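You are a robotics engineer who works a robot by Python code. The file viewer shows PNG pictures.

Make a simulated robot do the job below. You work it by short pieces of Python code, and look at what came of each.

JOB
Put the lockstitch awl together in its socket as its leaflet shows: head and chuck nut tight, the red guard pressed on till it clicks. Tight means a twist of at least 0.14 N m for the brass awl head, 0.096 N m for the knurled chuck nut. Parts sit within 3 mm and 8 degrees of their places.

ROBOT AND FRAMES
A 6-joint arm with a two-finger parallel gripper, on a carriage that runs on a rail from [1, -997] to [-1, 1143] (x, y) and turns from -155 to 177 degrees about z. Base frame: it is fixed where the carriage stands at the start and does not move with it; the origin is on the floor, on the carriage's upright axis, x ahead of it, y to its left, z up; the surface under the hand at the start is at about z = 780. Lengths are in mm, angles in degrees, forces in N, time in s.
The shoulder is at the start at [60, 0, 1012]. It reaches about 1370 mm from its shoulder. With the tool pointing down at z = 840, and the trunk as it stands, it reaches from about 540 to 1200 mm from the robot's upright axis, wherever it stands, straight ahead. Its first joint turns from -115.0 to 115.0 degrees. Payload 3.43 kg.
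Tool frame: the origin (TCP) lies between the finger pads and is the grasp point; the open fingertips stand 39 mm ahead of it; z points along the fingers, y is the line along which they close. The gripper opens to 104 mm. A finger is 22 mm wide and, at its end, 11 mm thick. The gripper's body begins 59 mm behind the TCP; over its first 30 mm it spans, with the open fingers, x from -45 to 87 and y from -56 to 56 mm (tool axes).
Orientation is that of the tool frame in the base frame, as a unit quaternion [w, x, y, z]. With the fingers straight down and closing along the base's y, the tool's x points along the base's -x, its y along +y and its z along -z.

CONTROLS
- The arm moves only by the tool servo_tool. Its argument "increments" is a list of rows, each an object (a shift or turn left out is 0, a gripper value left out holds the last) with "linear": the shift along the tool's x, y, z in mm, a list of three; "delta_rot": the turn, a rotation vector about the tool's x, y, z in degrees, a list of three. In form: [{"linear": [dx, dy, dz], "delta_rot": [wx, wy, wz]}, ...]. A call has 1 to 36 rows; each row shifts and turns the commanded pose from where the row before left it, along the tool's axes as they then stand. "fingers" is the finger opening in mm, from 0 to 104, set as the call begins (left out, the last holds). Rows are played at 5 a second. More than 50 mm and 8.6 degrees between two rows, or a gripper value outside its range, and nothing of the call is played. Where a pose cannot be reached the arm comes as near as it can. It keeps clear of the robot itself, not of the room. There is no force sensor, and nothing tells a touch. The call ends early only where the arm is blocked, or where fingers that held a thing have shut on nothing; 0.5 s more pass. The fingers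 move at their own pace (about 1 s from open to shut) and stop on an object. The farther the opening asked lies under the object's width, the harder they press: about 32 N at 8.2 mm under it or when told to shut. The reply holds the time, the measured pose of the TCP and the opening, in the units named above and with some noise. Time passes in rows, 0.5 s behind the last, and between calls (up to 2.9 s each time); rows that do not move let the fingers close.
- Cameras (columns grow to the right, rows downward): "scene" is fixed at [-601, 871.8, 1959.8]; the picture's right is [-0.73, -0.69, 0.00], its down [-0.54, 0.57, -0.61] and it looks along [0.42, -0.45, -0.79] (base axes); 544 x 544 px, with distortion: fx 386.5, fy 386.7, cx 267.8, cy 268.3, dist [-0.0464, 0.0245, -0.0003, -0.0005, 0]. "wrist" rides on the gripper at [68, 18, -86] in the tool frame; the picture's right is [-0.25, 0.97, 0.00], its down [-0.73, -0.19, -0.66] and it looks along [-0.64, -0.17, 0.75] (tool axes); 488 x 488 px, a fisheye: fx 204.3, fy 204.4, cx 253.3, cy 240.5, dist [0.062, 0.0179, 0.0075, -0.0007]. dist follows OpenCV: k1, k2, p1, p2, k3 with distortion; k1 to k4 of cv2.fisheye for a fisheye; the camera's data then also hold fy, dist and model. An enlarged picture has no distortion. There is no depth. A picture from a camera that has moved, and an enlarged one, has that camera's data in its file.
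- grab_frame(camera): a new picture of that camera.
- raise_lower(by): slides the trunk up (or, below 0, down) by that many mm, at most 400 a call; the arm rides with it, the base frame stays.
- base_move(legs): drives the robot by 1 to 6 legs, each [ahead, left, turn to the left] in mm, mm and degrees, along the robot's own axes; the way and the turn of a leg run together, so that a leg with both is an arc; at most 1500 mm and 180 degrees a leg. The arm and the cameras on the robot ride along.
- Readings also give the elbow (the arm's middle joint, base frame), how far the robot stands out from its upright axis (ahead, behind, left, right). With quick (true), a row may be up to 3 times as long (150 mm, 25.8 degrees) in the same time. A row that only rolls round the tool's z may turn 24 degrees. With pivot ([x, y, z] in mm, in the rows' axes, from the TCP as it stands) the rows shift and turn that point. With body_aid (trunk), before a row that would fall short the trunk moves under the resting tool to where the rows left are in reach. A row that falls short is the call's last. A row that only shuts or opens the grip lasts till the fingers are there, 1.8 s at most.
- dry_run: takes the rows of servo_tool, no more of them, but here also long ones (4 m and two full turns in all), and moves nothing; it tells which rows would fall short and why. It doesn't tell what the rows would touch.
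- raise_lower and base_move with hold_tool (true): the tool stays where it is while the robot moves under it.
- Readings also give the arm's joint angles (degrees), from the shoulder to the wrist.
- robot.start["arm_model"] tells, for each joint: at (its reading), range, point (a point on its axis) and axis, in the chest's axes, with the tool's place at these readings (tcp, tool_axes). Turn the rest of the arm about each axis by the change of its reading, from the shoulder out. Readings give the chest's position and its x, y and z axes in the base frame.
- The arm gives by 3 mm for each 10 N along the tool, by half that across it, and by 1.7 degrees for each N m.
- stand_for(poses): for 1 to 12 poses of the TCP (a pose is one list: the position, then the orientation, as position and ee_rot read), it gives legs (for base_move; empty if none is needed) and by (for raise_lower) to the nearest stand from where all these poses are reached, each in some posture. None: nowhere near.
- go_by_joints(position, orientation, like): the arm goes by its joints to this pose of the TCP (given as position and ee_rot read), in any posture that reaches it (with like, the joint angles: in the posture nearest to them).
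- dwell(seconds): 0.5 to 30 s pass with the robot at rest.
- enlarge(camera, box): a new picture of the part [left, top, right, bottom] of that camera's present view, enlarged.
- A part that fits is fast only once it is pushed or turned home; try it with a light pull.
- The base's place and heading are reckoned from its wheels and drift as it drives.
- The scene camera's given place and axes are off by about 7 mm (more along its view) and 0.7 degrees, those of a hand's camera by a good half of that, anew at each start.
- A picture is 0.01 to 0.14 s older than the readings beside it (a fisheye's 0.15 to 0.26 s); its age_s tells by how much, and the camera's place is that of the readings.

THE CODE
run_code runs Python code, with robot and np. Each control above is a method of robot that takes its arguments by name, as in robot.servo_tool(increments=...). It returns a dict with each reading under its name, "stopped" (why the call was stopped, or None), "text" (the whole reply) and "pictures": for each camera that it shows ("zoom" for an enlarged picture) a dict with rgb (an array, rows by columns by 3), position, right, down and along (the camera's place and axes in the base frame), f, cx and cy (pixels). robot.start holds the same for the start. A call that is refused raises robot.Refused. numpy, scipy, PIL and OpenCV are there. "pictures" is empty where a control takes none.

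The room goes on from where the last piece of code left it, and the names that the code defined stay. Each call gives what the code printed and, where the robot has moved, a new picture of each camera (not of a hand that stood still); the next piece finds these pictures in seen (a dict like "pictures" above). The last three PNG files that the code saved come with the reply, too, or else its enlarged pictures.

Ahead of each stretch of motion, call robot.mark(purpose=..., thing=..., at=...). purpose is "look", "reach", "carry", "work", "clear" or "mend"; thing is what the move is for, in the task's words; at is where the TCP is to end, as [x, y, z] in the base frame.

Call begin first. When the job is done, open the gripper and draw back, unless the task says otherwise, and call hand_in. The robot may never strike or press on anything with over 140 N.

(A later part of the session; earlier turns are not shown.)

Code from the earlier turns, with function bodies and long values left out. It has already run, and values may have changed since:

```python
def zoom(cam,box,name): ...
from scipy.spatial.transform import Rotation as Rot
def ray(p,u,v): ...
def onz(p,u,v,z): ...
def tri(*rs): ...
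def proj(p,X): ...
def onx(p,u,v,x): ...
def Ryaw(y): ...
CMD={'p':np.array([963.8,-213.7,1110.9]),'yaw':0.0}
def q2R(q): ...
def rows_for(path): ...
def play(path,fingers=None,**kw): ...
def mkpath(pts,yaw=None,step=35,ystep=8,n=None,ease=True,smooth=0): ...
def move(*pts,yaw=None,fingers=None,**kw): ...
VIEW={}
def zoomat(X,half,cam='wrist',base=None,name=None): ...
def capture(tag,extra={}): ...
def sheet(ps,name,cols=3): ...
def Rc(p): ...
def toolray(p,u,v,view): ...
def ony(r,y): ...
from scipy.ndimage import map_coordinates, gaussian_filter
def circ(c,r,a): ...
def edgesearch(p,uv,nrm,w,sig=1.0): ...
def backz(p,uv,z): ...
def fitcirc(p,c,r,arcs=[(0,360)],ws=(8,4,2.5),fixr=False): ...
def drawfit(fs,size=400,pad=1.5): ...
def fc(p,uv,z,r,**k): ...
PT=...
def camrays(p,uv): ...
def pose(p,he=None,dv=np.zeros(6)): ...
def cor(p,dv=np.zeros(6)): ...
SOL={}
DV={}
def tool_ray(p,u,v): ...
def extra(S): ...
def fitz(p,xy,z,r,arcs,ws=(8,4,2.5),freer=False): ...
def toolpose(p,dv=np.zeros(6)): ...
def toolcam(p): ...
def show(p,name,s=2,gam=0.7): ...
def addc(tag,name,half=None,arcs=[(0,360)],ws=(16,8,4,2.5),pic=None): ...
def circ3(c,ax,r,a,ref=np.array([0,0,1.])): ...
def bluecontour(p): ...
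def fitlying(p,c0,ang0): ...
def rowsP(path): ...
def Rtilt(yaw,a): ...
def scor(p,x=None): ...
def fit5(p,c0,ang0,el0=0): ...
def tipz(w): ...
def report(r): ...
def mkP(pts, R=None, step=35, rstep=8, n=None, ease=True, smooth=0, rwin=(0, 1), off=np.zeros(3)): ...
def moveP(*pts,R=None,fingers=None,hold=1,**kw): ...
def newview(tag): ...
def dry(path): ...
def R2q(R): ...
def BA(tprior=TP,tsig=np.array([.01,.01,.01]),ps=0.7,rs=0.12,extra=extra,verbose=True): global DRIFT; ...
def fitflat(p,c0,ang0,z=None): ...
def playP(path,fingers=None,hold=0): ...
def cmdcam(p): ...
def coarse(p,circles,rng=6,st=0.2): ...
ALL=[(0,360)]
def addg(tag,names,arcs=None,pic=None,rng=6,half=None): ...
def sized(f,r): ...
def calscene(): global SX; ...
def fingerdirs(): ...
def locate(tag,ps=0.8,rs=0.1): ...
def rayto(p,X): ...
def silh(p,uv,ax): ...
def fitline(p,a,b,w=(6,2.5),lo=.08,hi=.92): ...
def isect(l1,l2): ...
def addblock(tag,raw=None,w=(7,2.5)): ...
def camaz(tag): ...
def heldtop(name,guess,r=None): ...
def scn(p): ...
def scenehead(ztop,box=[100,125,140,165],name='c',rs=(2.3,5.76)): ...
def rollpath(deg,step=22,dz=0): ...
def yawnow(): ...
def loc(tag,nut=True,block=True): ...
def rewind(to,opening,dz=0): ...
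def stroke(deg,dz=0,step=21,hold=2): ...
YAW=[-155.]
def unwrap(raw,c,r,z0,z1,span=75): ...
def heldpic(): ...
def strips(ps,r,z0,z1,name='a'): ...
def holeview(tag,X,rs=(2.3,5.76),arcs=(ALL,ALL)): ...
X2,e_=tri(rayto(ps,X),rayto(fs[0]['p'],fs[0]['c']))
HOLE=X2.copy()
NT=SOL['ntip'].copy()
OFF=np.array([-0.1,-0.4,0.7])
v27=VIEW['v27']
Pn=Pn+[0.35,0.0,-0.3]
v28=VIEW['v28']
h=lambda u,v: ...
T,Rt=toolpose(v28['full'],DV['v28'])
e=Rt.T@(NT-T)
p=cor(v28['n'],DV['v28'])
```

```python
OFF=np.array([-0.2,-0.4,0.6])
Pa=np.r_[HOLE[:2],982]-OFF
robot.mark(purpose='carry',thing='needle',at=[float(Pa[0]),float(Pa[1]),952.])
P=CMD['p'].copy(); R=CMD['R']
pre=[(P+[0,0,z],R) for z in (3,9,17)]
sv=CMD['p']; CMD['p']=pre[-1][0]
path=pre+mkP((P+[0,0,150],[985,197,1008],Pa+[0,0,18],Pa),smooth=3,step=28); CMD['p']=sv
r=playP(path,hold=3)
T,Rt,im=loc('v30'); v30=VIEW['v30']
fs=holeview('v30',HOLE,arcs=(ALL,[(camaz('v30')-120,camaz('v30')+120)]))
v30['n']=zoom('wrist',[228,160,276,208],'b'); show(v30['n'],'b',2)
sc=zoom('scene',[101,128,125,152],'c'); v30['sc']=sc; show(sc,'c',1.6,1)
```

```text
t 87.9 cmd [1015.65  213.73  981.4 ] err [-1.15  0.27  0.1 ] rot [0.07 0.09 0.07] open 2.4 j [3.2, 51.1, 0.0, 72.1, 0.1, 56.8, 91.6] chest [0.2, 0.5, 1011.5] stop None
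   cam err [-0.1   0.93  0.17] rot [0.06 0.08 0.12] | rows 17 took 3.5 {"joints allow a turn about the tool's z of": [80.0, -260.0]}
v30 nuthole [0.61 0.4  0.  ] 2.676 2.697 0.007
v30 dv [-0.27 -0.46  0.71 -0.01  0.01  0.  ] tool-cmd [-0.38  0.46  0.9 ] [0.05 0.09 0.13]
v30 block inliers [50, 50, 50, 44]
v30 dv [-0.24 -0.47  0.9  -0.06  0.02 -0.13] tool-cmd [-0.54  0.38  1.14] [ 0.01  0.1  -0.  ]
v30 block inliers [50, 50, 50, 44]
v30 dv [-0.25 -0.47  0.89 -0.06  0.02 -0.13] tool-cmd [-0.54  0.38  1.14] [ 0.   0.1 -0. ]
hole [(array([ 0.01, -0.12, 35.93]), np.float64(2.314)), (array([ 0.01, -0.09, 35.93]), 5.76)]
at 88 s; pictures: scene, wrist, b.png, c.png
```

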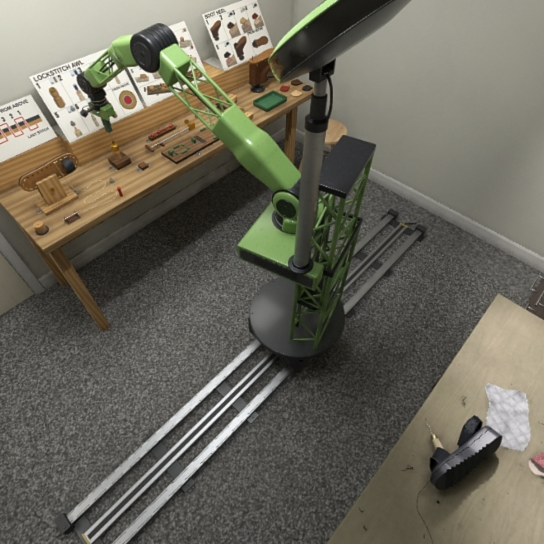

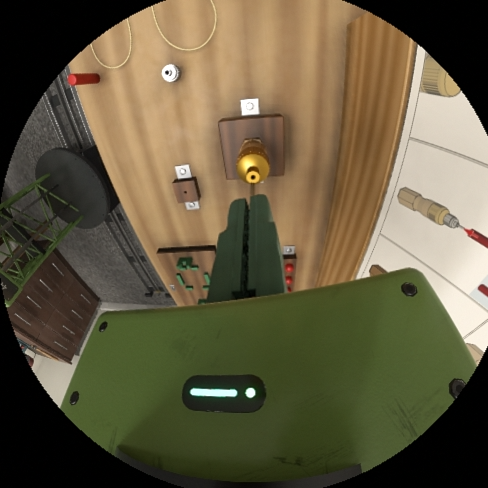

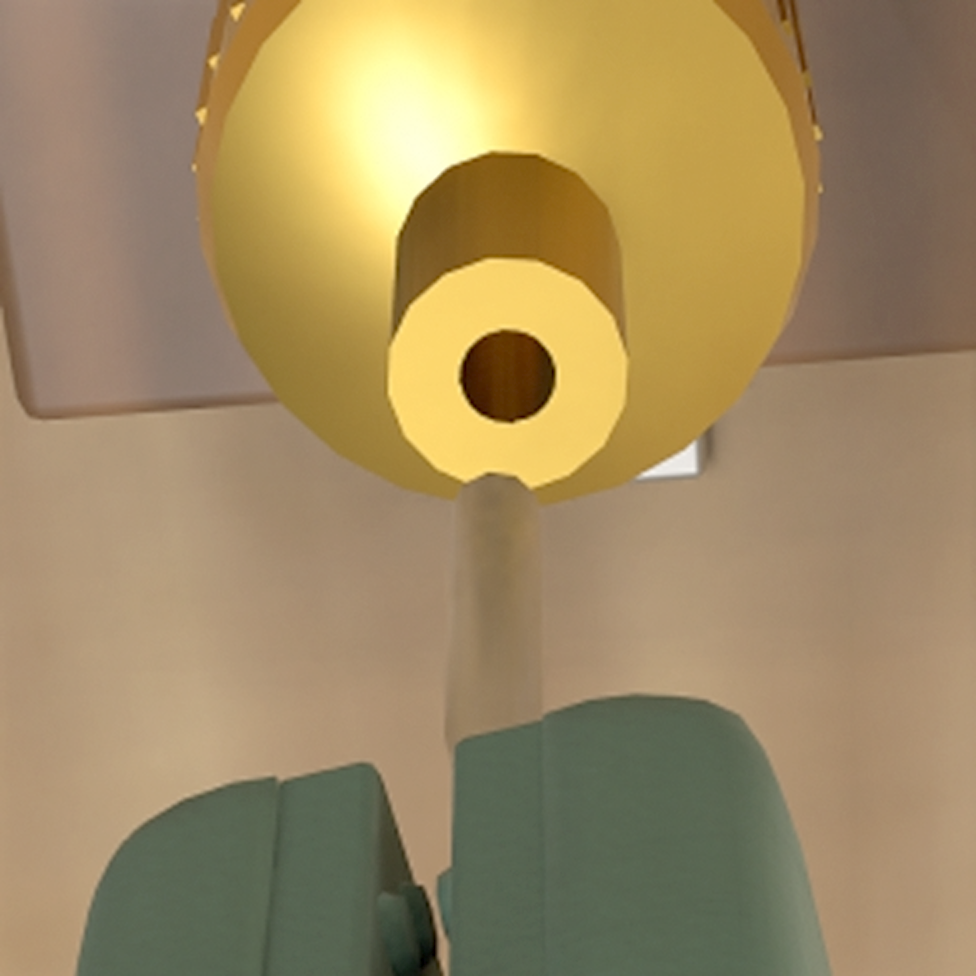

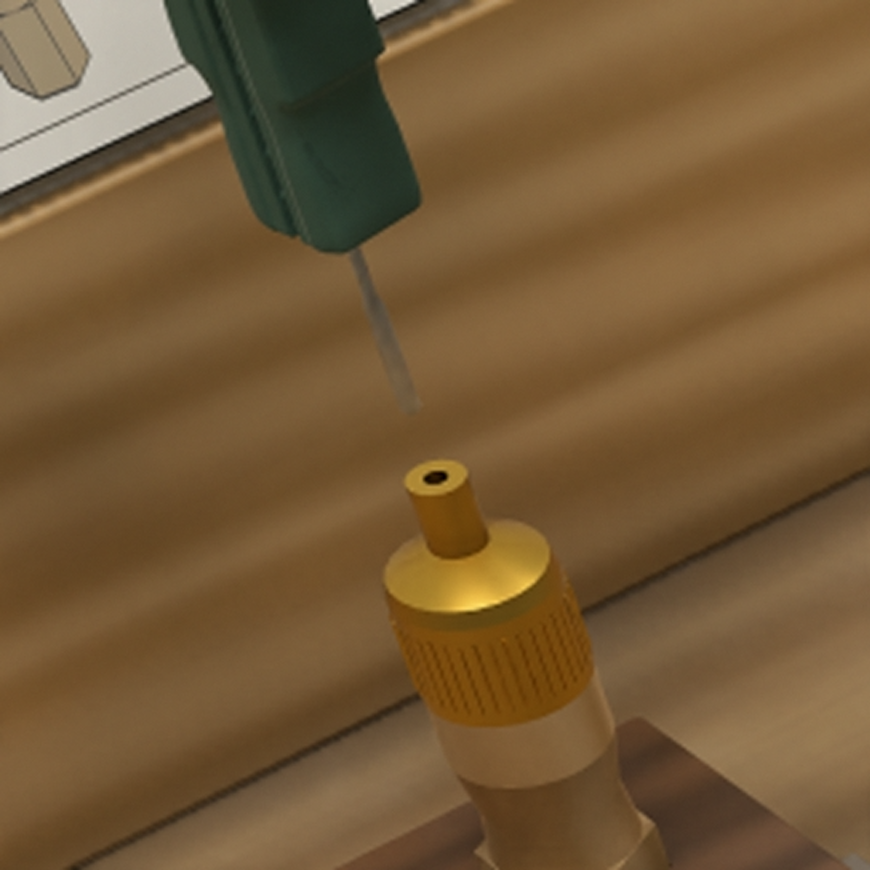

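```python
def avgzoom(cam,box,n=6):
    ps=[robot.enlarge(camera=cam,box=box)['pictures']['zoom'] for _ in range(n)]; q=dict(ps[0]); q['rgb']=np.round(np.mean([a['rgb'] for a in ps],0)).astype(np.uint8); return q
def anchored(raw,X,rs=(2.3,5.76),w=(4,3)):
    q=scn(raw); o=coarse(q,[(X,r_,ALL) for r_ in rs],2,0.1); fs=[fitcirc(q,X+o,r_,ws=w) for r_ in rs]; c=np.mean([f['c'] for f in fs],0); print('scene anchor',[f['c']-X for f in fs])
    return X-c
BOX=[101,128,125,152]
sca=avgzoom('scene',BOX); SH=anchored(sca,HOLE)
def sch(raw): q=scn(raw); q['position']=q['position']+SH; return q
def needle_scene(ps,X,zs):
    im=ps['rgb'].astype(float); ch=gaussian_filter(im[...,2]/(im[...,0]+1),1.0)
    d=X[:2]-ps['position'][:2]; d/=np.linalg.norm(d); lat=np.array([-d[1],d[0],0]); s=np.linspace(-5,5,101); out=[]
    for z in zs:
        uv=proj(ps,np.r_[X[:2],z]+s[:,None]*lat); v=map_coordinates(ch,[uv[:,1],uv[:,0]],order=1); v=v-np.interp(s,[-4.5,4.5],[v[:10].mean(),v[-10:].mean()]); w=np.clip(v-0.3*v.max(),0,None)
        out.append((z-HOLE[2],(w*s).sum()/w.sum(),v.max()))
    return np.array(out),lat
ps=sch(sca); o,lat=needle_scene(ps,HOLE,HOLE[2]+np.arange(12,52,2.)); print(o.T,lat)
p=cor(v30['n'],DV['v30']); a0=camaz('v30')
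c0=backz(p,h(497,517),HOLE[2]+17.5)[0]; fe=fitcirc(p,c0,1.98,arcs=[(a0-60,a0+60)],ws=(3,2),fixr=True); print('wrist end',fe['c']-HOLE)
print('tri',tri(rayto(p,fe['c']),ray(ps,411/1.6,406/1.6))[0]-HOLE)
d=fe['c']-p['position']; d/=np.linalg.norm(d); print('ray',d)
# in-hand prediction from the grasp
T8,R8=toolpose(v28['full'],DV['v28']); NBc=np.mean([SOL[k] for k in ['nb00','nb01','nb10','nb11']],0); nb_t=R8.T@(np.r_[NBc[:2],784.9]-T8); print(nb_t,'pred',T+Rt@nb_t-HOLE)
sheet([drawfit(fe,500,4)],'a',1)
```

```text
scene anchor [array([-0.29,  0.24,  0.  ]), array([-0.27,  0.17,  0.  ])]
[[12.   14.   16.   18.   20.   22.   24.   26.   28.   30.   32.   34.
  36.   38.   40.   42.   44.   46.   48.   50.  ]
 [ 4.02  0.03 -0.19  0.02  0.03 -0.07 -0.2  -0.27 -0.21 -0.12 -0.15 -0.16
  -0.15  0.08  0.08 -0.05  0.07  0.01  0.46  0.02]
 [ 0.    0.08  0.13  0.12  0.11  0.1   0.11  0.14  0.17  0.2   0.25  0.3
   0.3   0.25  0.24  0.21  0.21  0.21  0.22  0.25]] [0.38 0.93 0.  ]
wrist end [-0.38  1.07 17.5 ]
tri [-0.47  0.04 15.43]
ray [-0.04 -0.42 -0.91]
[-0.01 -0.1  60.32] pred [-0.55  0.76 17.33]
at 88 s; pictures: a.png
```

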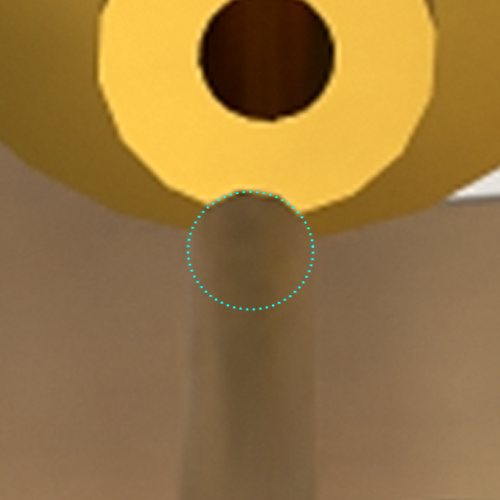

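```python
end_w=HOLE+[-0.45,0.15,15.5]; end_t=Rt.T@(end_w-T); print(end_t)
r=moveP(CMD['p']+[0.45,-0.15,-9.5],n=3,hold=3)
T,Rt,im=loc('v31'); v31=VIEW['v31']; a0=camaz('v31')
fs=holeview('v31',HOLE,arcs=([(a0-90,a0+90)],[(a0-140,a0+140)]))
print('end rel hole',T+Rt@end_t-fs[1]['c'])
v31['n']=zoom('wrist',[232,163,272,203],'b'); show(v31['n'],'b',2)
sca=avgzoom('scene',BOX); o,lat=needle_scene(sch(sca),HOLE,HOLE[2]+np.arange(6,40,2.)); print(o.T); show(sca,'c',1.6,1)
```

```text
[-0.63 -0.1  62.13]
t 89.2 cmd [1016.1   213.58  971.9 ] err [-1.9   1.02  1.1 ] rot [0.07 0.09 0.07] open 2.4 j [3.2, 51.5, 0.0, 72.4, 0.1, 56.0, 91.6] chest [0.2, 0.5, 1011.5] stop None
   cam err [-1.34 -0.07  0.92] rot [0.09 0.   0.13] | rows 6 took 1.3 {"joints allow a turn about the tool's z of": [80.0, -260.0]}
v31 nuthole [-0.05 -0.38  0.  ] 2.677 2.697 0.017
v31 dv [ 0.31  0.25  0.67  0.01  0.   -0.  ] tool-cmd [-1.03  0.19  1.58] [0.1  0.01 0.13]
v31 block inliers [50, 50, 50, 43]
v31 dv [ 0.09  0.27  0.22 -0.05  0.02 -0.18] tool-cmd [-1.49  0.13  1.2 ] [ 0.04  0.02 -0.05]
v31 block inliers [50, 50, 50, 47]
v31 dv [ 0.12  0.27  0.28 -0.05  0.02 -0.17] tool-cmd [-1.45  0.14  1.26] [ 0.04  0.02 -0.04]
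hole [(array([-0.17, -0.33, 35.93]), 2.3), (array([-0.18, -0.35, 35.93]), 5.76)]
end rel hole [-0.66  0.02  6.14]
[[ 6.    8.   10.   12.   14.   16.   18.   20.   22.   24.   26.   28.
  30.   32.   34.   36.   38.  ]
 [-0.35 -0.26 -0.3  -0.41 -0.4  -0.34 -0.33 -0.34 -0.31 -0.5  -0.4  -0.17
  -0.14 -0.08 -0.11 -0.14 -0.05]
 [ 0.1   0.15  0.17  0.18  0.18  0.17  0.19  0.19  0.19  0.21  0.22  0.2
   0.21  0.23  0.29  0.26  0.23]]
at 89 s; pictures: scene, wrist, b.png, c.png
```

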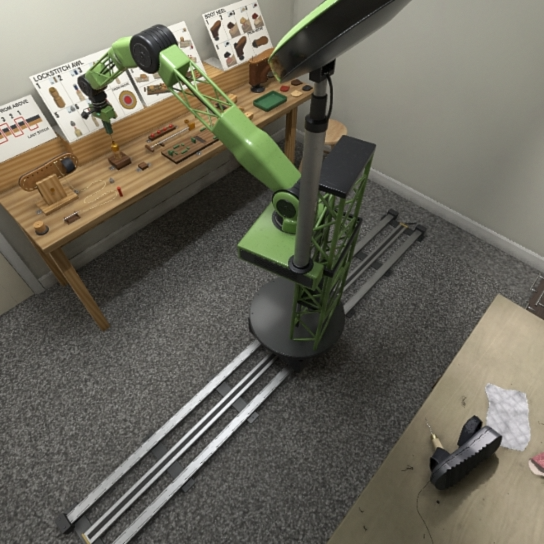

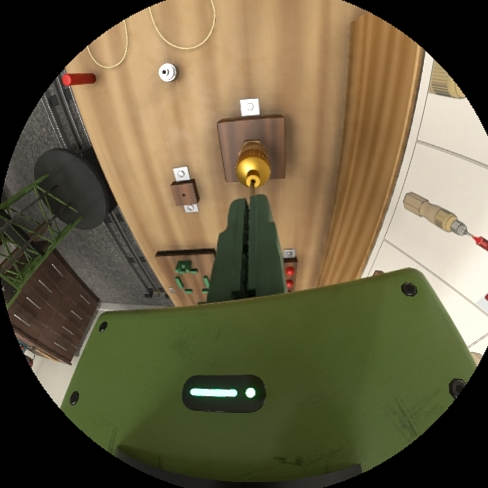

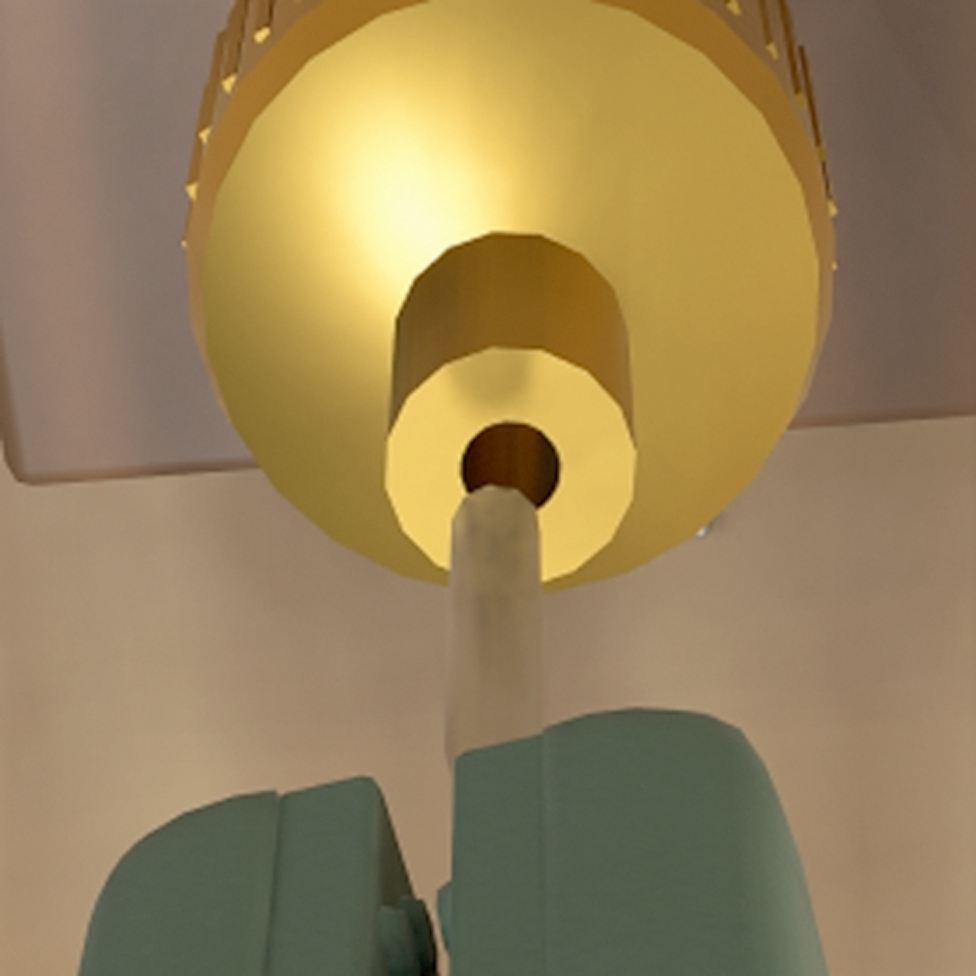

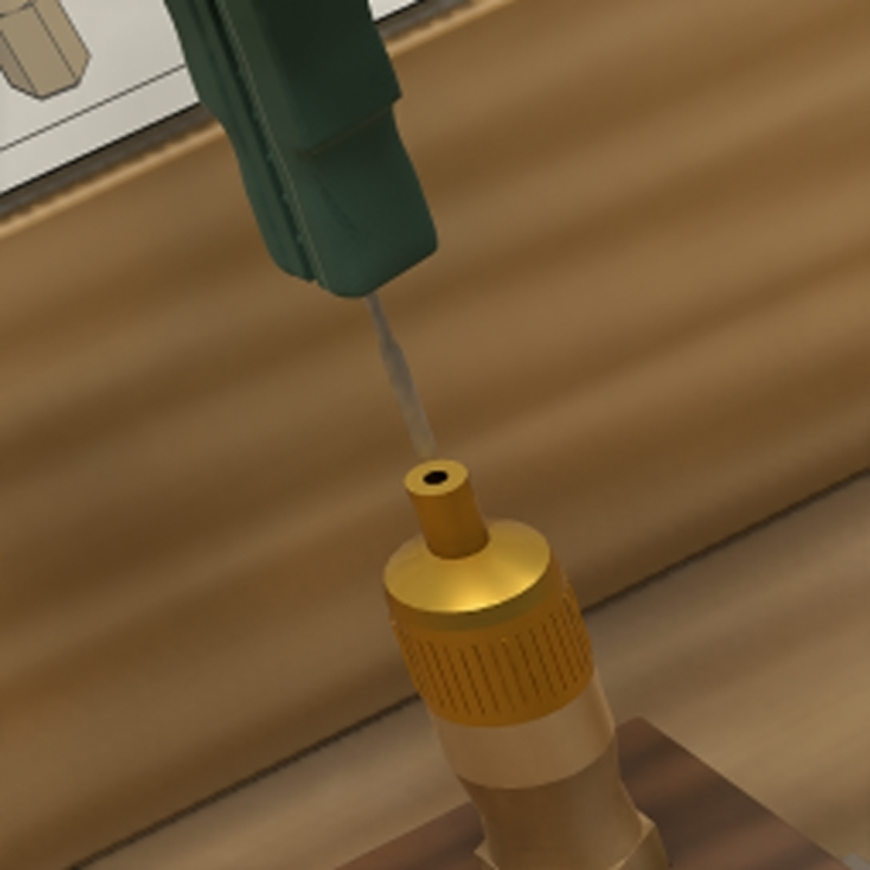

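```python
def ncheck(tag,zs):
    T,Rt,im=loc(tag); a0=camaz(tag)
    fs=holeview(tag,HOLE,rs=(5.76,),arcs=([(a0-140,a0+140)],))
    e=T+Rt@end_t-fs[0]['c']; print('END rel hole',e)
    VIEW[tag]['n']=zoom('wrist',[232,163,272,203],'b'); show(VIEW[tag]['n'],'b',2)
    sca=avgzoom('scene',BOX); o,lat=needle_scene(sch(sca),HOLE,HOLE[2]+zs); print(o.T[1]); show(sca,'c',1.6,1)
    return e
r=moveP(CMD['p']+[0.65,0.05,-4.8],n=2,hold=3)
e=ncheck('v32',np.arange(6,34,2.))
```

```text
t 90.3 cmd [1016.75  213.63  967.1 ] err [-0.85 -0.13  0.4 ] rot [0.07 0.09 0.07] open 2.4 j [3.2, 51.8, 0.0, 72.3, 0.1, 55.8, 91.6] chest [0.2, 0.5, 1011.5] stop None
   cam err [0.33 0.27 0.04] rot [ 0.08  0.06 -0.02] | rows 5 took 1.1 {"joints allow a turn about the tool's z of": [80.0, -260.0]}
v32 nuthole [0.82 0.29 0.  ] 2.67 2.697 0.024
v32 dv [-0.32 -0.41  1.03 -0.    0.02  0.  ] tool-cmd [-0.02 -0.15  1.08] [ 0.08  0.08 -0.02]
v32 block inliers [50, 50, 50, 42]
v32 dv [-0.44 -0.4   0.77 -0.02  0.02 -0.06] tool-cmd [-0.23 -0.16  0.84] [ 0.06  0.09 -0.08]
v32 block inliers [50, 50, 50, 45]
v32 dv [-0.44 -0.4   0.77 -0.02  0.02 -0.06] tool-cmd [-0.23 -0.16  0.84] [ 0.06  0.09 -0.08]
hole [(array([-0.08, -0.39, 35.93]), 5.76)]
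END rel hole [ 1.03 -0.17  0.92]
[0.57 0.37 0.23 0.21 0.09 0.23 0.32 0.21 0.13 0.16 0.46 0.23 0.2  0.4 ]
at 90 s; pictures: scene, wrist, b.png, c.png
```

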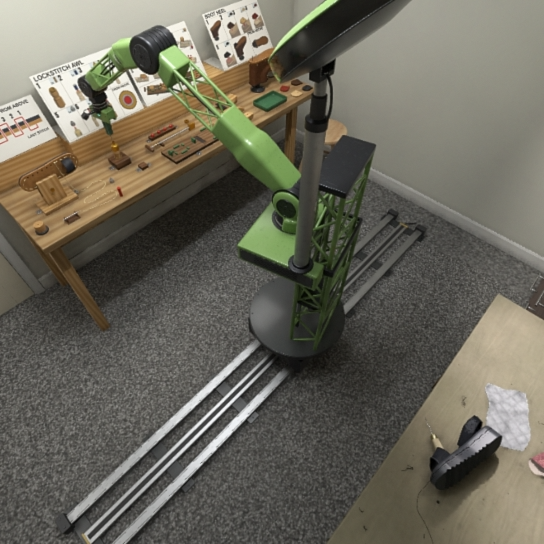

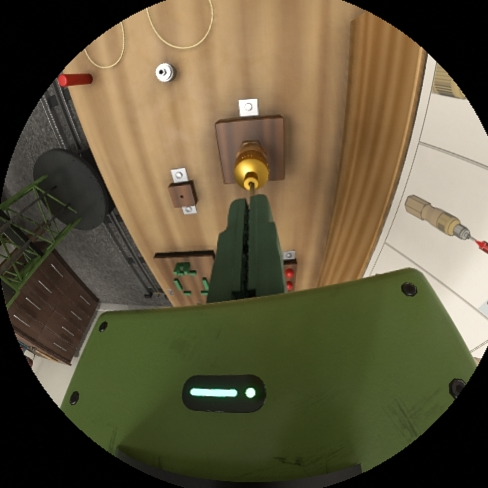

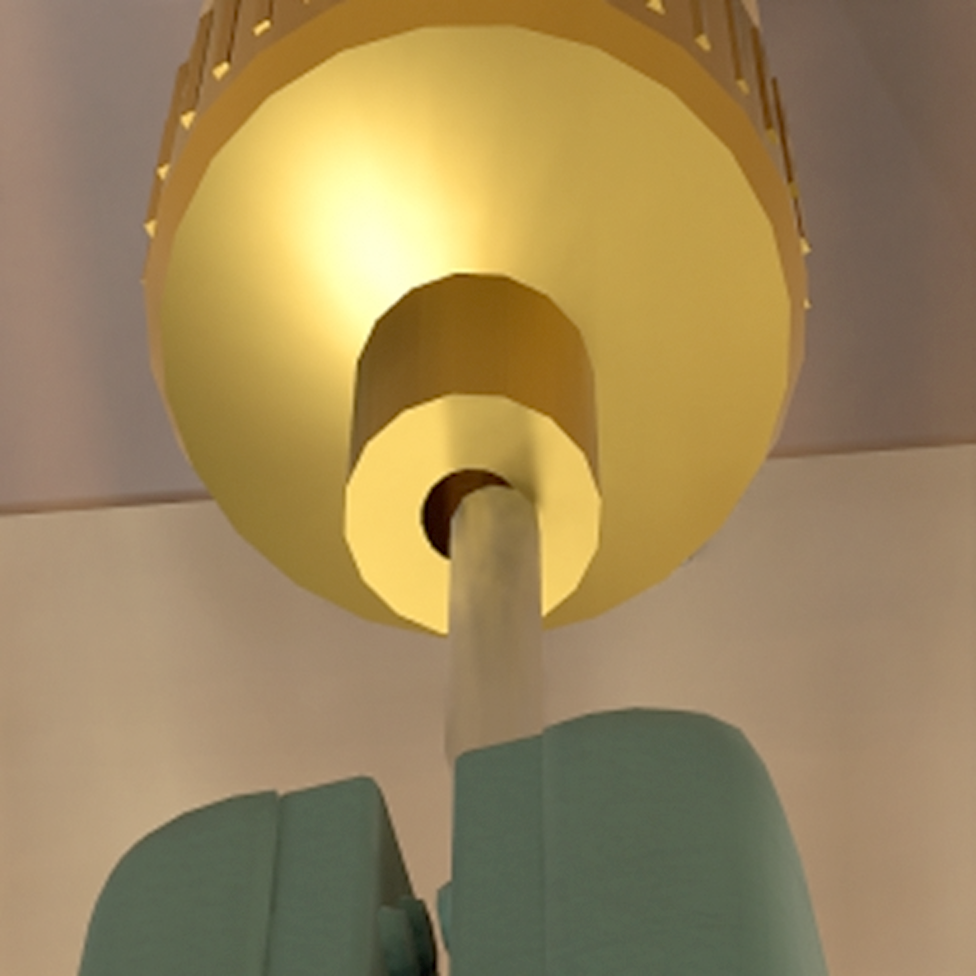

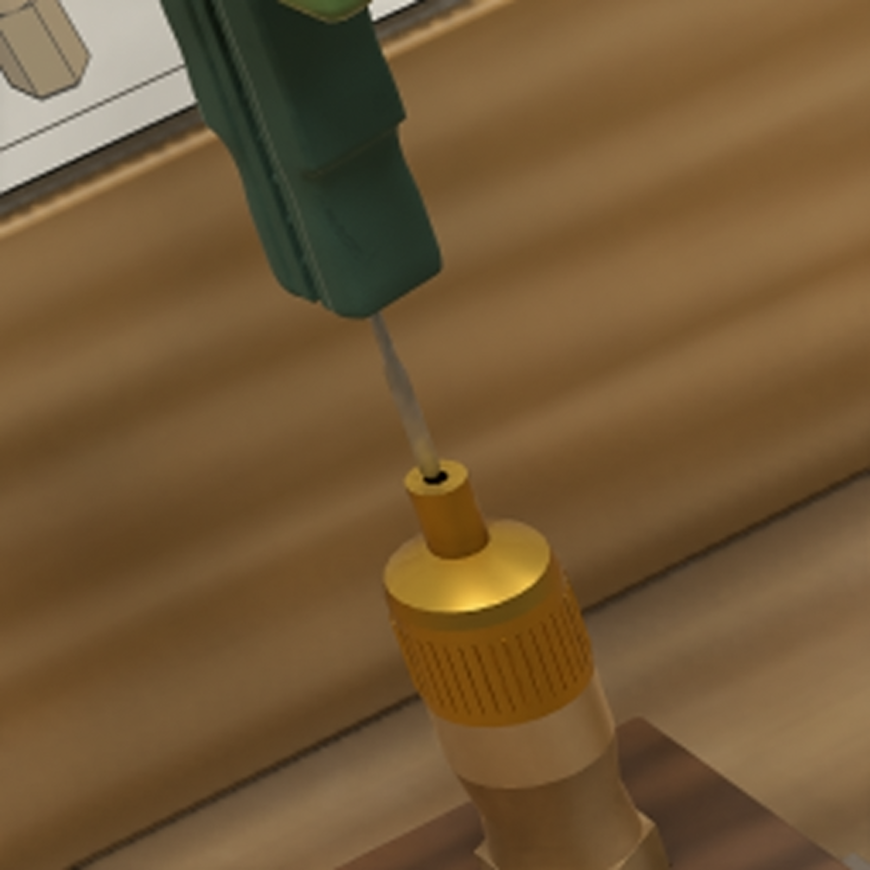

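```python
r=moveP(CMD['p']+[-0.9,0.15,-0.2],n=1,hold=3)
e=ncheck('v33',np.arange(6,34,2.))
```

```text
t 91.4 cmd [1015.85  213.78  966.9 ] err [-0.95 -0.28 -0.2 ] rot [0.07 0.09 0.07] open 2.4 j [3.2, 51.8, 0.0, 72.5, 0.1, 55.7, 91.6] chest [0.2, 0.5, 1011.5] stop None
   cam err [-0.4  -0.4   1.46] rot [0.07 0.05 0.1 ] | rows 4 took 1.1 {"joints allow a turn about the tool's z of": [80.0, -260.0]}
v33 nuthole [-0.08 -0.47  0.  ] 2.671 2.697 0.002
v33 dv [ 0.41  0.3   0.83  0.01  0.   -0.  ] tool-cmd [ 0.01 -0.08  2.28] [0.08 0.06 0.1 ]
v33 block inliers [50, 50, 50, 45]
v33 dv [ 0.04  0.35 -0.05 -0.03  0.01 -0.14] tool-cmd [-0.55 -0.07  1.45] [ 0.04  0.07 -0.04]
v33 block inliers [50, 50, 50, 45]
v33 dv [ 0.01  0.36 -0.11 -0.03  0.01 -0.15] tool-cmd [-0.59 -0.07  1.39] [ 0.04  0.07 -0.05]
hole [(array([-0.04, -0.27, 35.93]), 5.76)]
END rel hole [-0.25 -0.07  1.27]
[-0.46 -0.01 -0.07  0.04 -0.06 -0.07 -0.01 -0.18 -0.    0.11  0.12  0.09
  0.09  0.05]
at 91 s; pictures: scene, wrist, b.png, c.png
```

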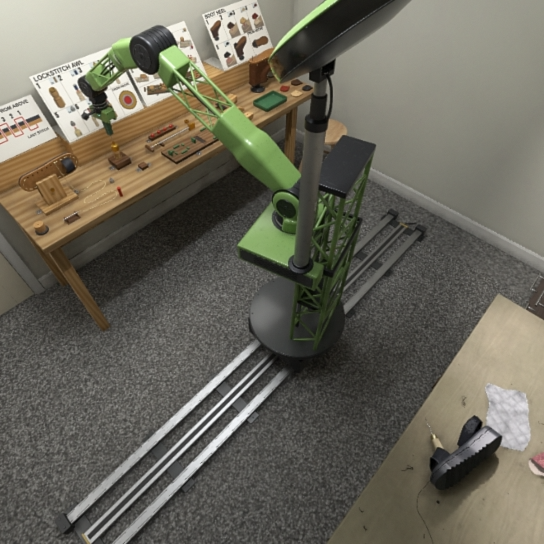

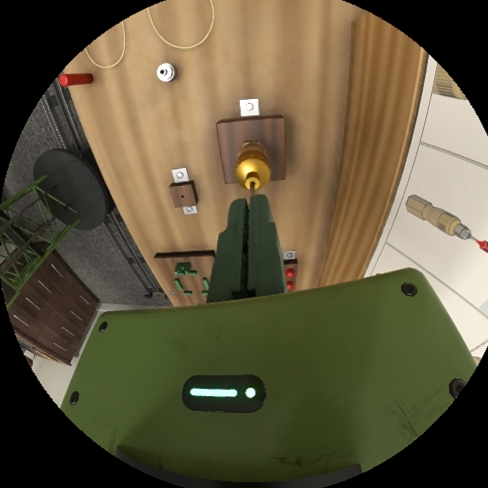

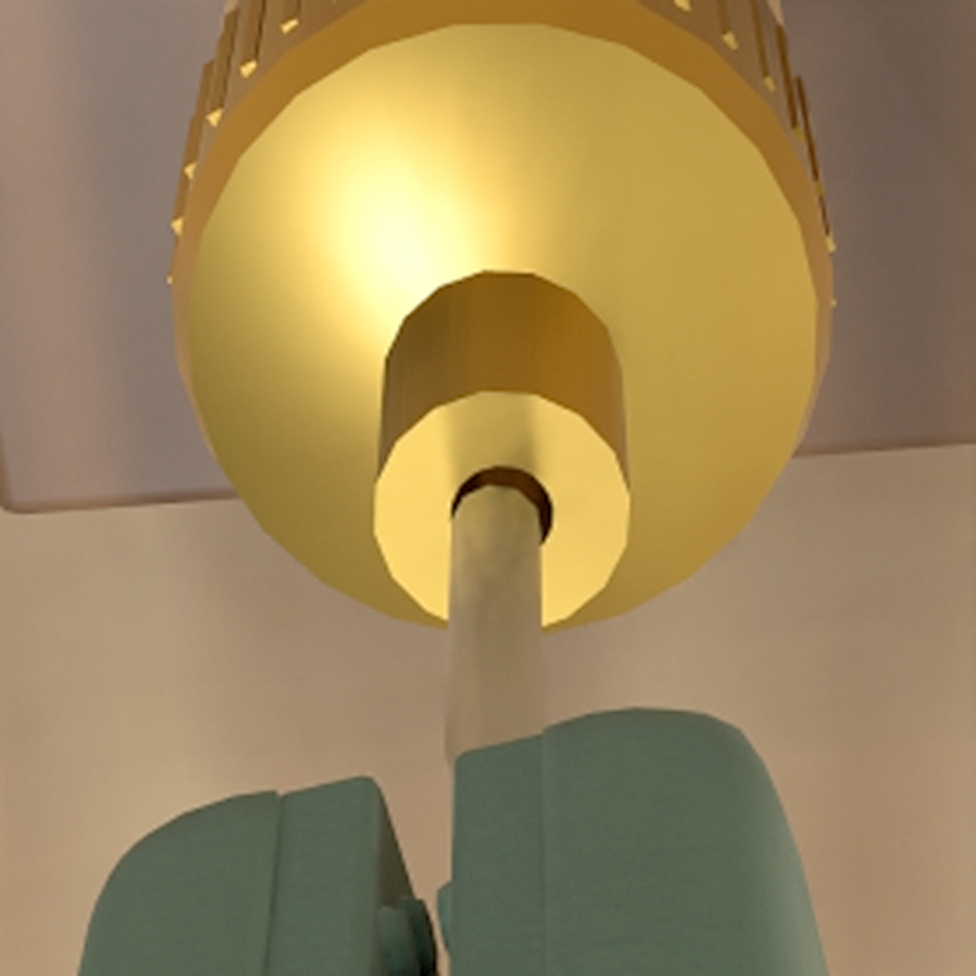

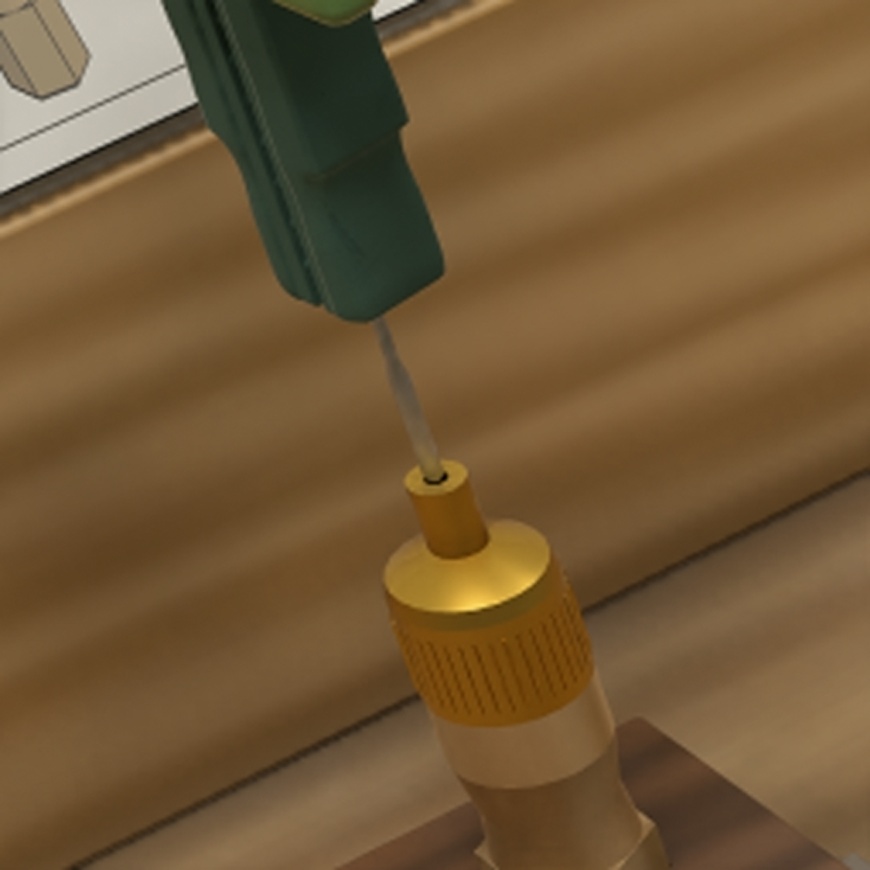

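```python
r=moveP(CMD['p']+[0.15,0.0,-4.0],n=4,hold=2)
e=ncheck('v34',np.arange(6,30,2.))
```

```text
t 92.6 cmd [1016.    213.78  962.9 ] err [-0.1   0.32  1.7 ] rot [0.07 0.09 0.07] open 2.4 j [3.2, 51.9, 0.0, 72.6, 0.1, 55.5, 91.6] chest [0.2, 0.5, 1011.5] stop None
   cam err [-0.81 -0.47  1.43] rot [0.09 0.08 0.16] | rows 6 took 1.2 {"joints allow a turn about the tool's z of": [80.0, -260.0]}
v34 nuthole [-0.9  -0.48  0.  ] 2.688 2.697 0.01
v34 dv [ 0.87  0.41  0.12  0.01 -0.02 -0.01] tool-cmd [ 0.08 -0.05  1.54] [0.1  0.06 0.16]
v34 block inliers [50, 50, 50, 45]
v34 dv [ 0.77  0.42  0.01 -0.06  0.   -0.19] tool-cmd [-0.29 -0.14  1.52] [ 0.03  0.08 -0.03]
v34 block inliers [50, 50, 50, 46]
v34 dv [ 0.8   0.41  0.07 -0.06  0.   -0.19] tool-cmd [-0.24 -0.14  1.58] [ 0.03  0.08 -0.02]
hole [(array([-0.03, -0.29, 35.93]), 5.76)]
END rel hole [ 0.23 -0.12 -2.55]
[-0.13 -0.06 -0.11 -0.2  -0.14 -0.2  -0.08  0.07  0.1   0.02  0.07  0.1 ]
at 93 s; pictures: scene, wrist, b.png, c.png
```

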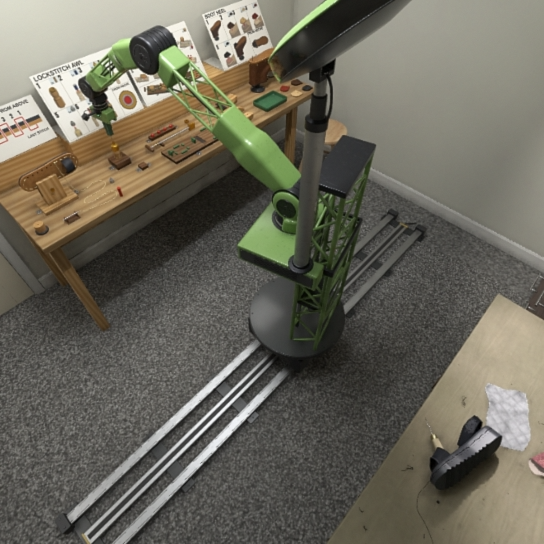

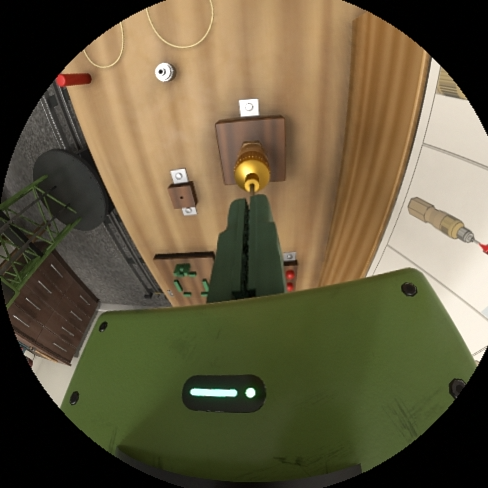

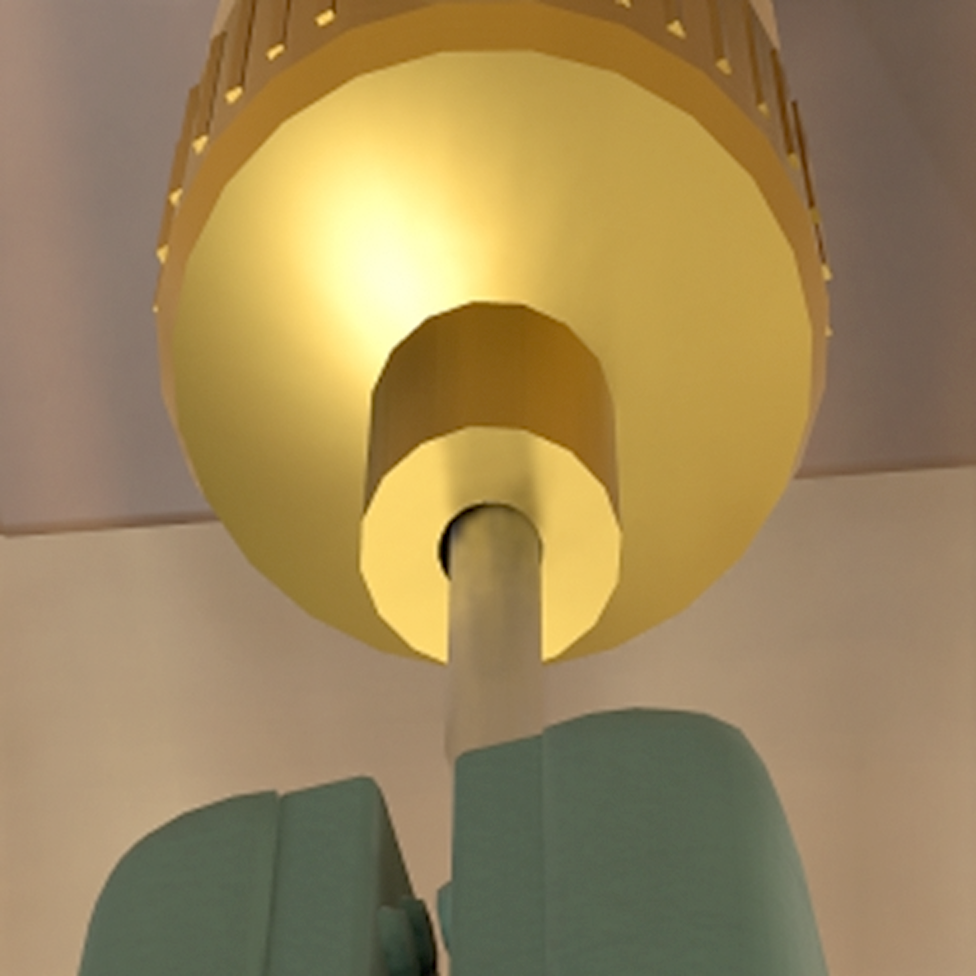

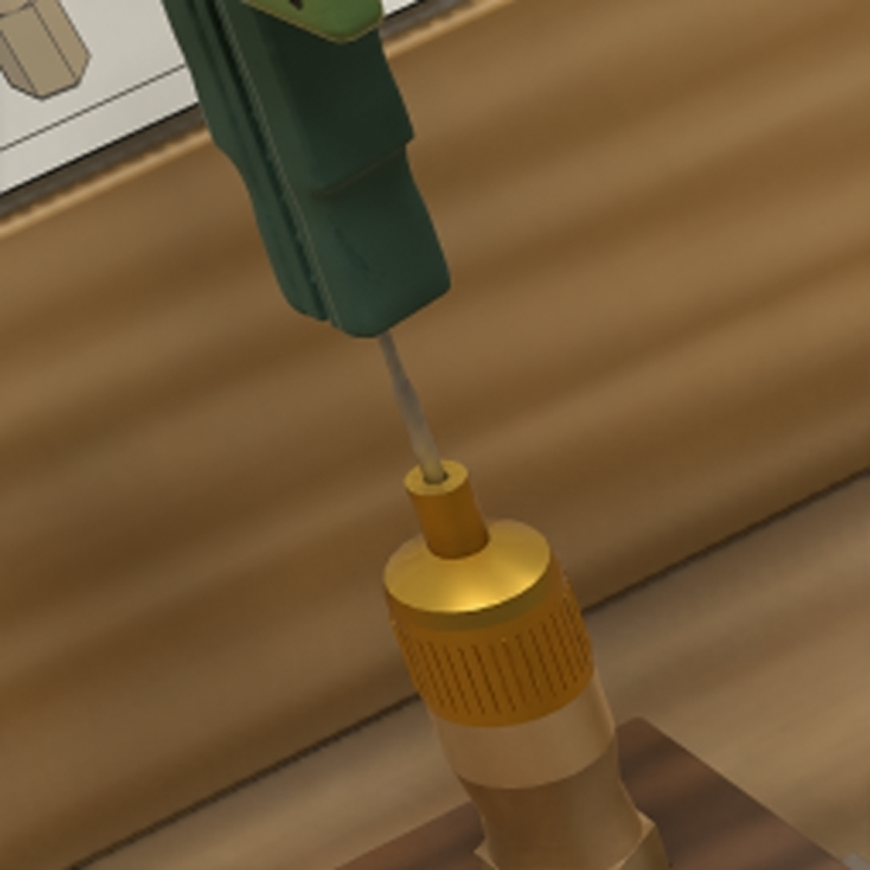

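```python
import io,contextlib
def qloc(tag,**k):
    with contextlib.redirect_stdout(io.StringIO()): T,Rt,im=loc(tag,**k)
    print(tag,'tool-cmd',T-CMD['p'],'rot',Rot.from_matrix(Rt@CMD['R'].T).as_rotvec(degrees=True)); return T,Rt
for i,dz in enumerate([12,4,4]):
    r=moveP(CMD['p']+[0,0,-dz],step=3.5,hold=2)
    T,Rt=qloc('v35_%d'%i); print('end',T+Rt@end_t-HOLE)
    if (T-CMD['p'])[2]>2.6: break
show(zoom('wrist',[232,163,272,203],'b'),'b',1.5); show(avgzoom('scene',BOX),'c',1.5,1)
```

```text
t 94.3 cmd [1016.    213.78  950.9 ] err [-2.4   0.52  1.8 ] rot [ 0.09 -0.07  0.07] open 2.4 j [3.2, 52.4, 0.0, 73.0, 0.1, 54.5, 91.6] chest [0.1, 0.5, 1011.5] stop None
   cam err [-0.32 -0.12  2.28] rot [ 0.13 -0.03  0.11] | rows 8 took 1.7 {"joints allow a turn about the tool's z of": [80.0, -260.0]}
v35_0 tool-cmd [-0.91 -0.33  2.88] rot [ 0.07  0.   -0.05]
end [ -0.35  -0.44 -13.25]
at 94 s; pictures: scene, wrist, b.png, c.png
```

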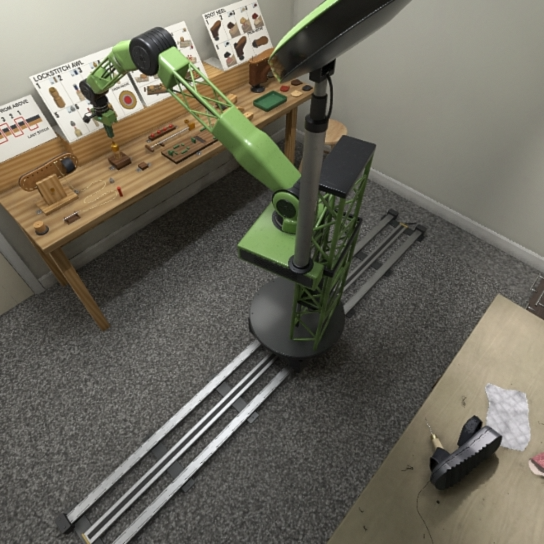

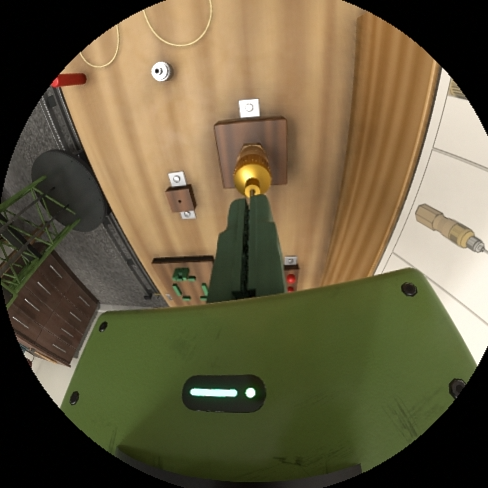

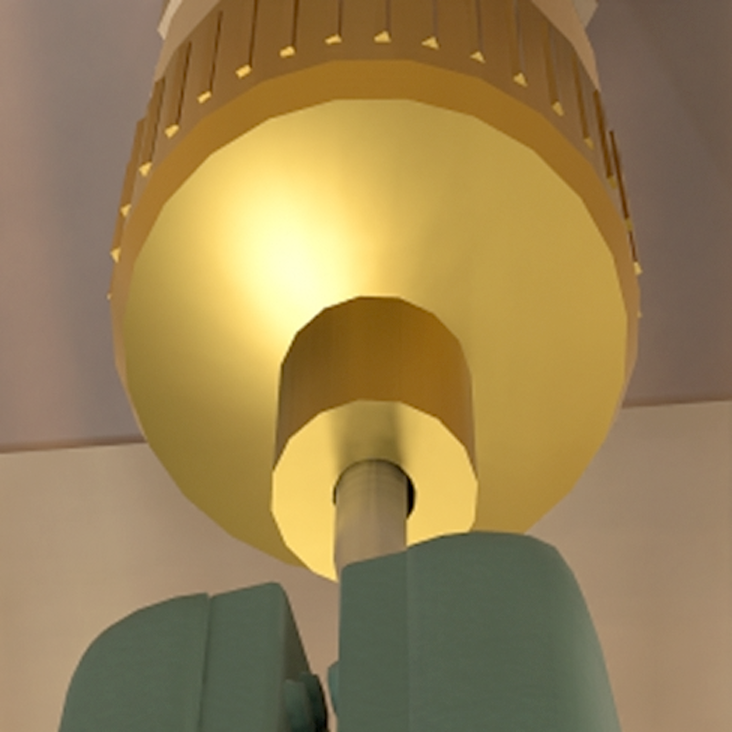

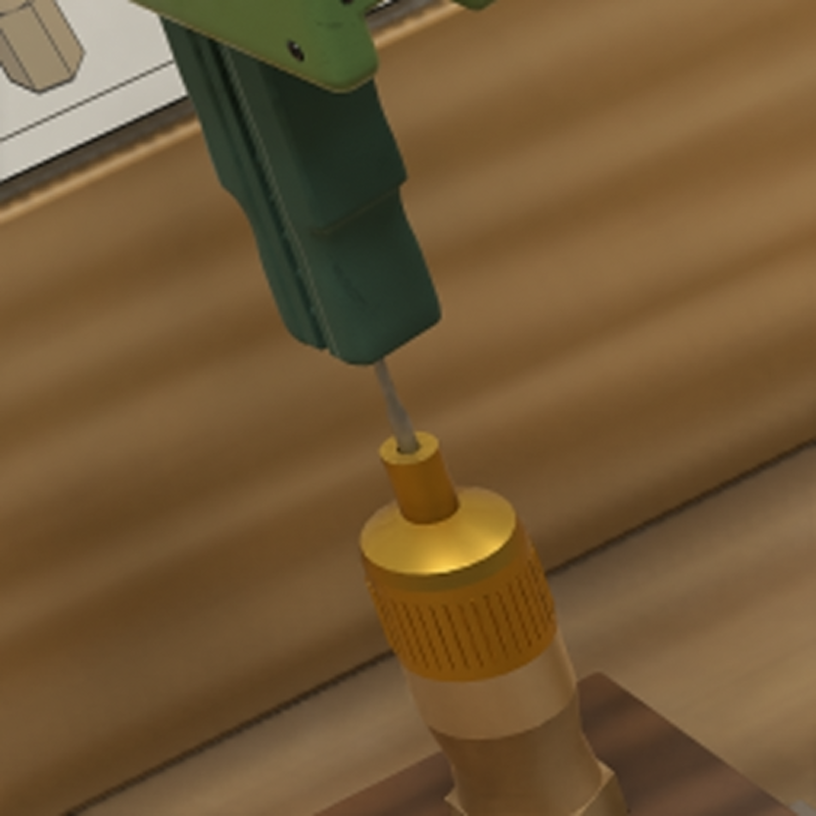

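```python
robot.mark(purpose='work',thing='needle',at=[float(v) for v in CMD['p']+[0,0,-2.5]])
r=moveP(CMD['p']+[0.1,0.1,-2.5],n=2,hold=2)
T,Rt=qloc('v36'); print('end',T+Rt@end_t-HOLE)
show(zoom('wrist',[232,163,272,203],'b'),'b',1.5)
```

```text
t 95.2 cmd [1016.1   213.88  948.4 ] err [-2.7   0.42  4.2 ] rot [ 0.09 -0.07  0.07] open 2.4 j [3.2, 52.4, 0.0, 73.1, 0.1, 54.4, 91.6] chest [-0.2, 0.4, 1011.5] stop None
   cam err [-0.48 -0.19  4.66] rot [ 0.14 -0.12  0.11] | rows 4 took 0.9 {"joints allow a turn about the tool's z of": [80.0, -260.0]}
v36 tool-cmd [-1.2  -0.4   5.15] rot [ 0.08 -0.09 -0.05]
end [ -0.45  -0.4  -13.47]
at 95 s; pictures: scene, wrist, b.png
```

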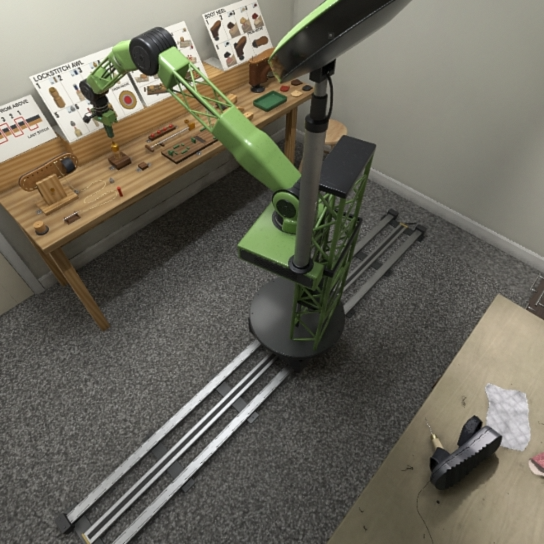

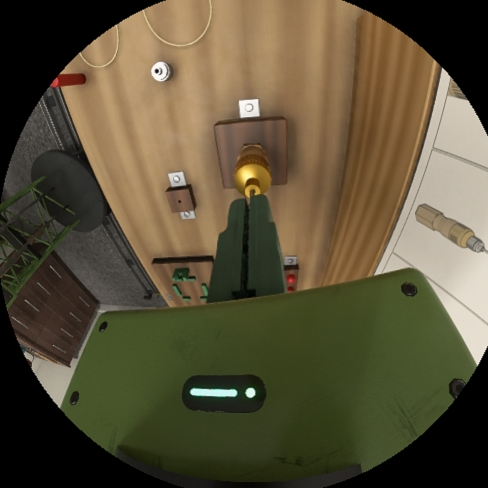

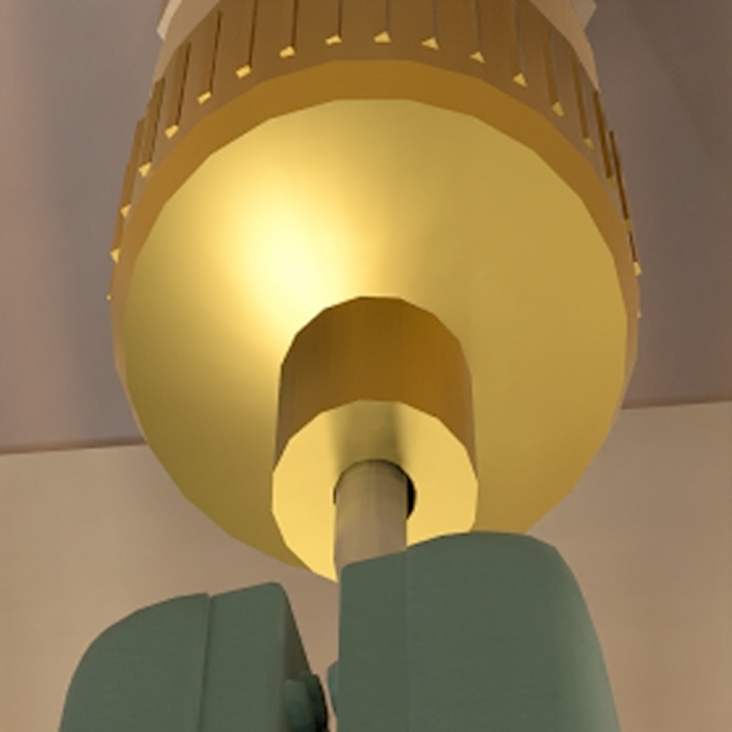

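```python
robot.mark(purpose='clear',thing='needle',at=[1016.,213.8,995.])
P=CMD['p']+[0,0,3.2]; R=CMD['R']; sv=CMD['p']; CMD['p']=P
path=[(P,R)]*3+mkP((np.r_[P[:2],995],),step=16); CMD['p']=sv
r=playP(path,fingers=44,hold=2)
T,Rt=qloc('v37'); v37=VIEW['v37']
v37['n']=zoomat(HOLE+[0,0,20],30,base=cor(v37['full'],DV['v37'])); show(v37['n'],'b',2,1)
sca=avgzoom('scene',BOX); v37['sc']=sca; o,lat=needle_scene(sch(sca),HOLE,HOLE[2]+np.arange(6,52,3.)); print(o.T); show(sca,'c',1.6,1)
```

```text
t 97.1 cmd [1016.1   213.88  995.  ] err [-1.5   0.02  1.8 ] rot [ 0.09 -0.07  0.07] open 44.1 j [3.2, 50.5, 0.0, 71.6, 0.1, 57.8, 91.6] chest [0.2, 0.5, 1011.5] stop None
   cam err [-0.11 -0.79  2.17] rot [ 0.14 -0.06  0.08] | rows 9 took 1.9 {"joints allow a turn about the tool's z of": [80.0, -260.0]}
v37 tool-cmd [-1.04 -0.59  1.83] rot [ 0.11 -0.04 -0.05]
[[ 6.    9.   12.   15.   18.   21.   24.   27.   30.   33.   36.   39.
  42.   45.   48.   51.  ]
 [-0.3  -0.26 -0.21 -0.17 -0.33 -0.23 -0.24 -0.12 -0.17 -0.01 -0.1  -0.08
  -0.06  0.09 -4.91 -4.87]
 [ 0.27  0.3   0.29  0.25  0.25  0.23  0.23  0.22  0.23  0.28  0.28  0.23
   0.22  0.18  0.07  0.02]]
at 97 s; pictures: scene, wrist, b.png, c.png
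```

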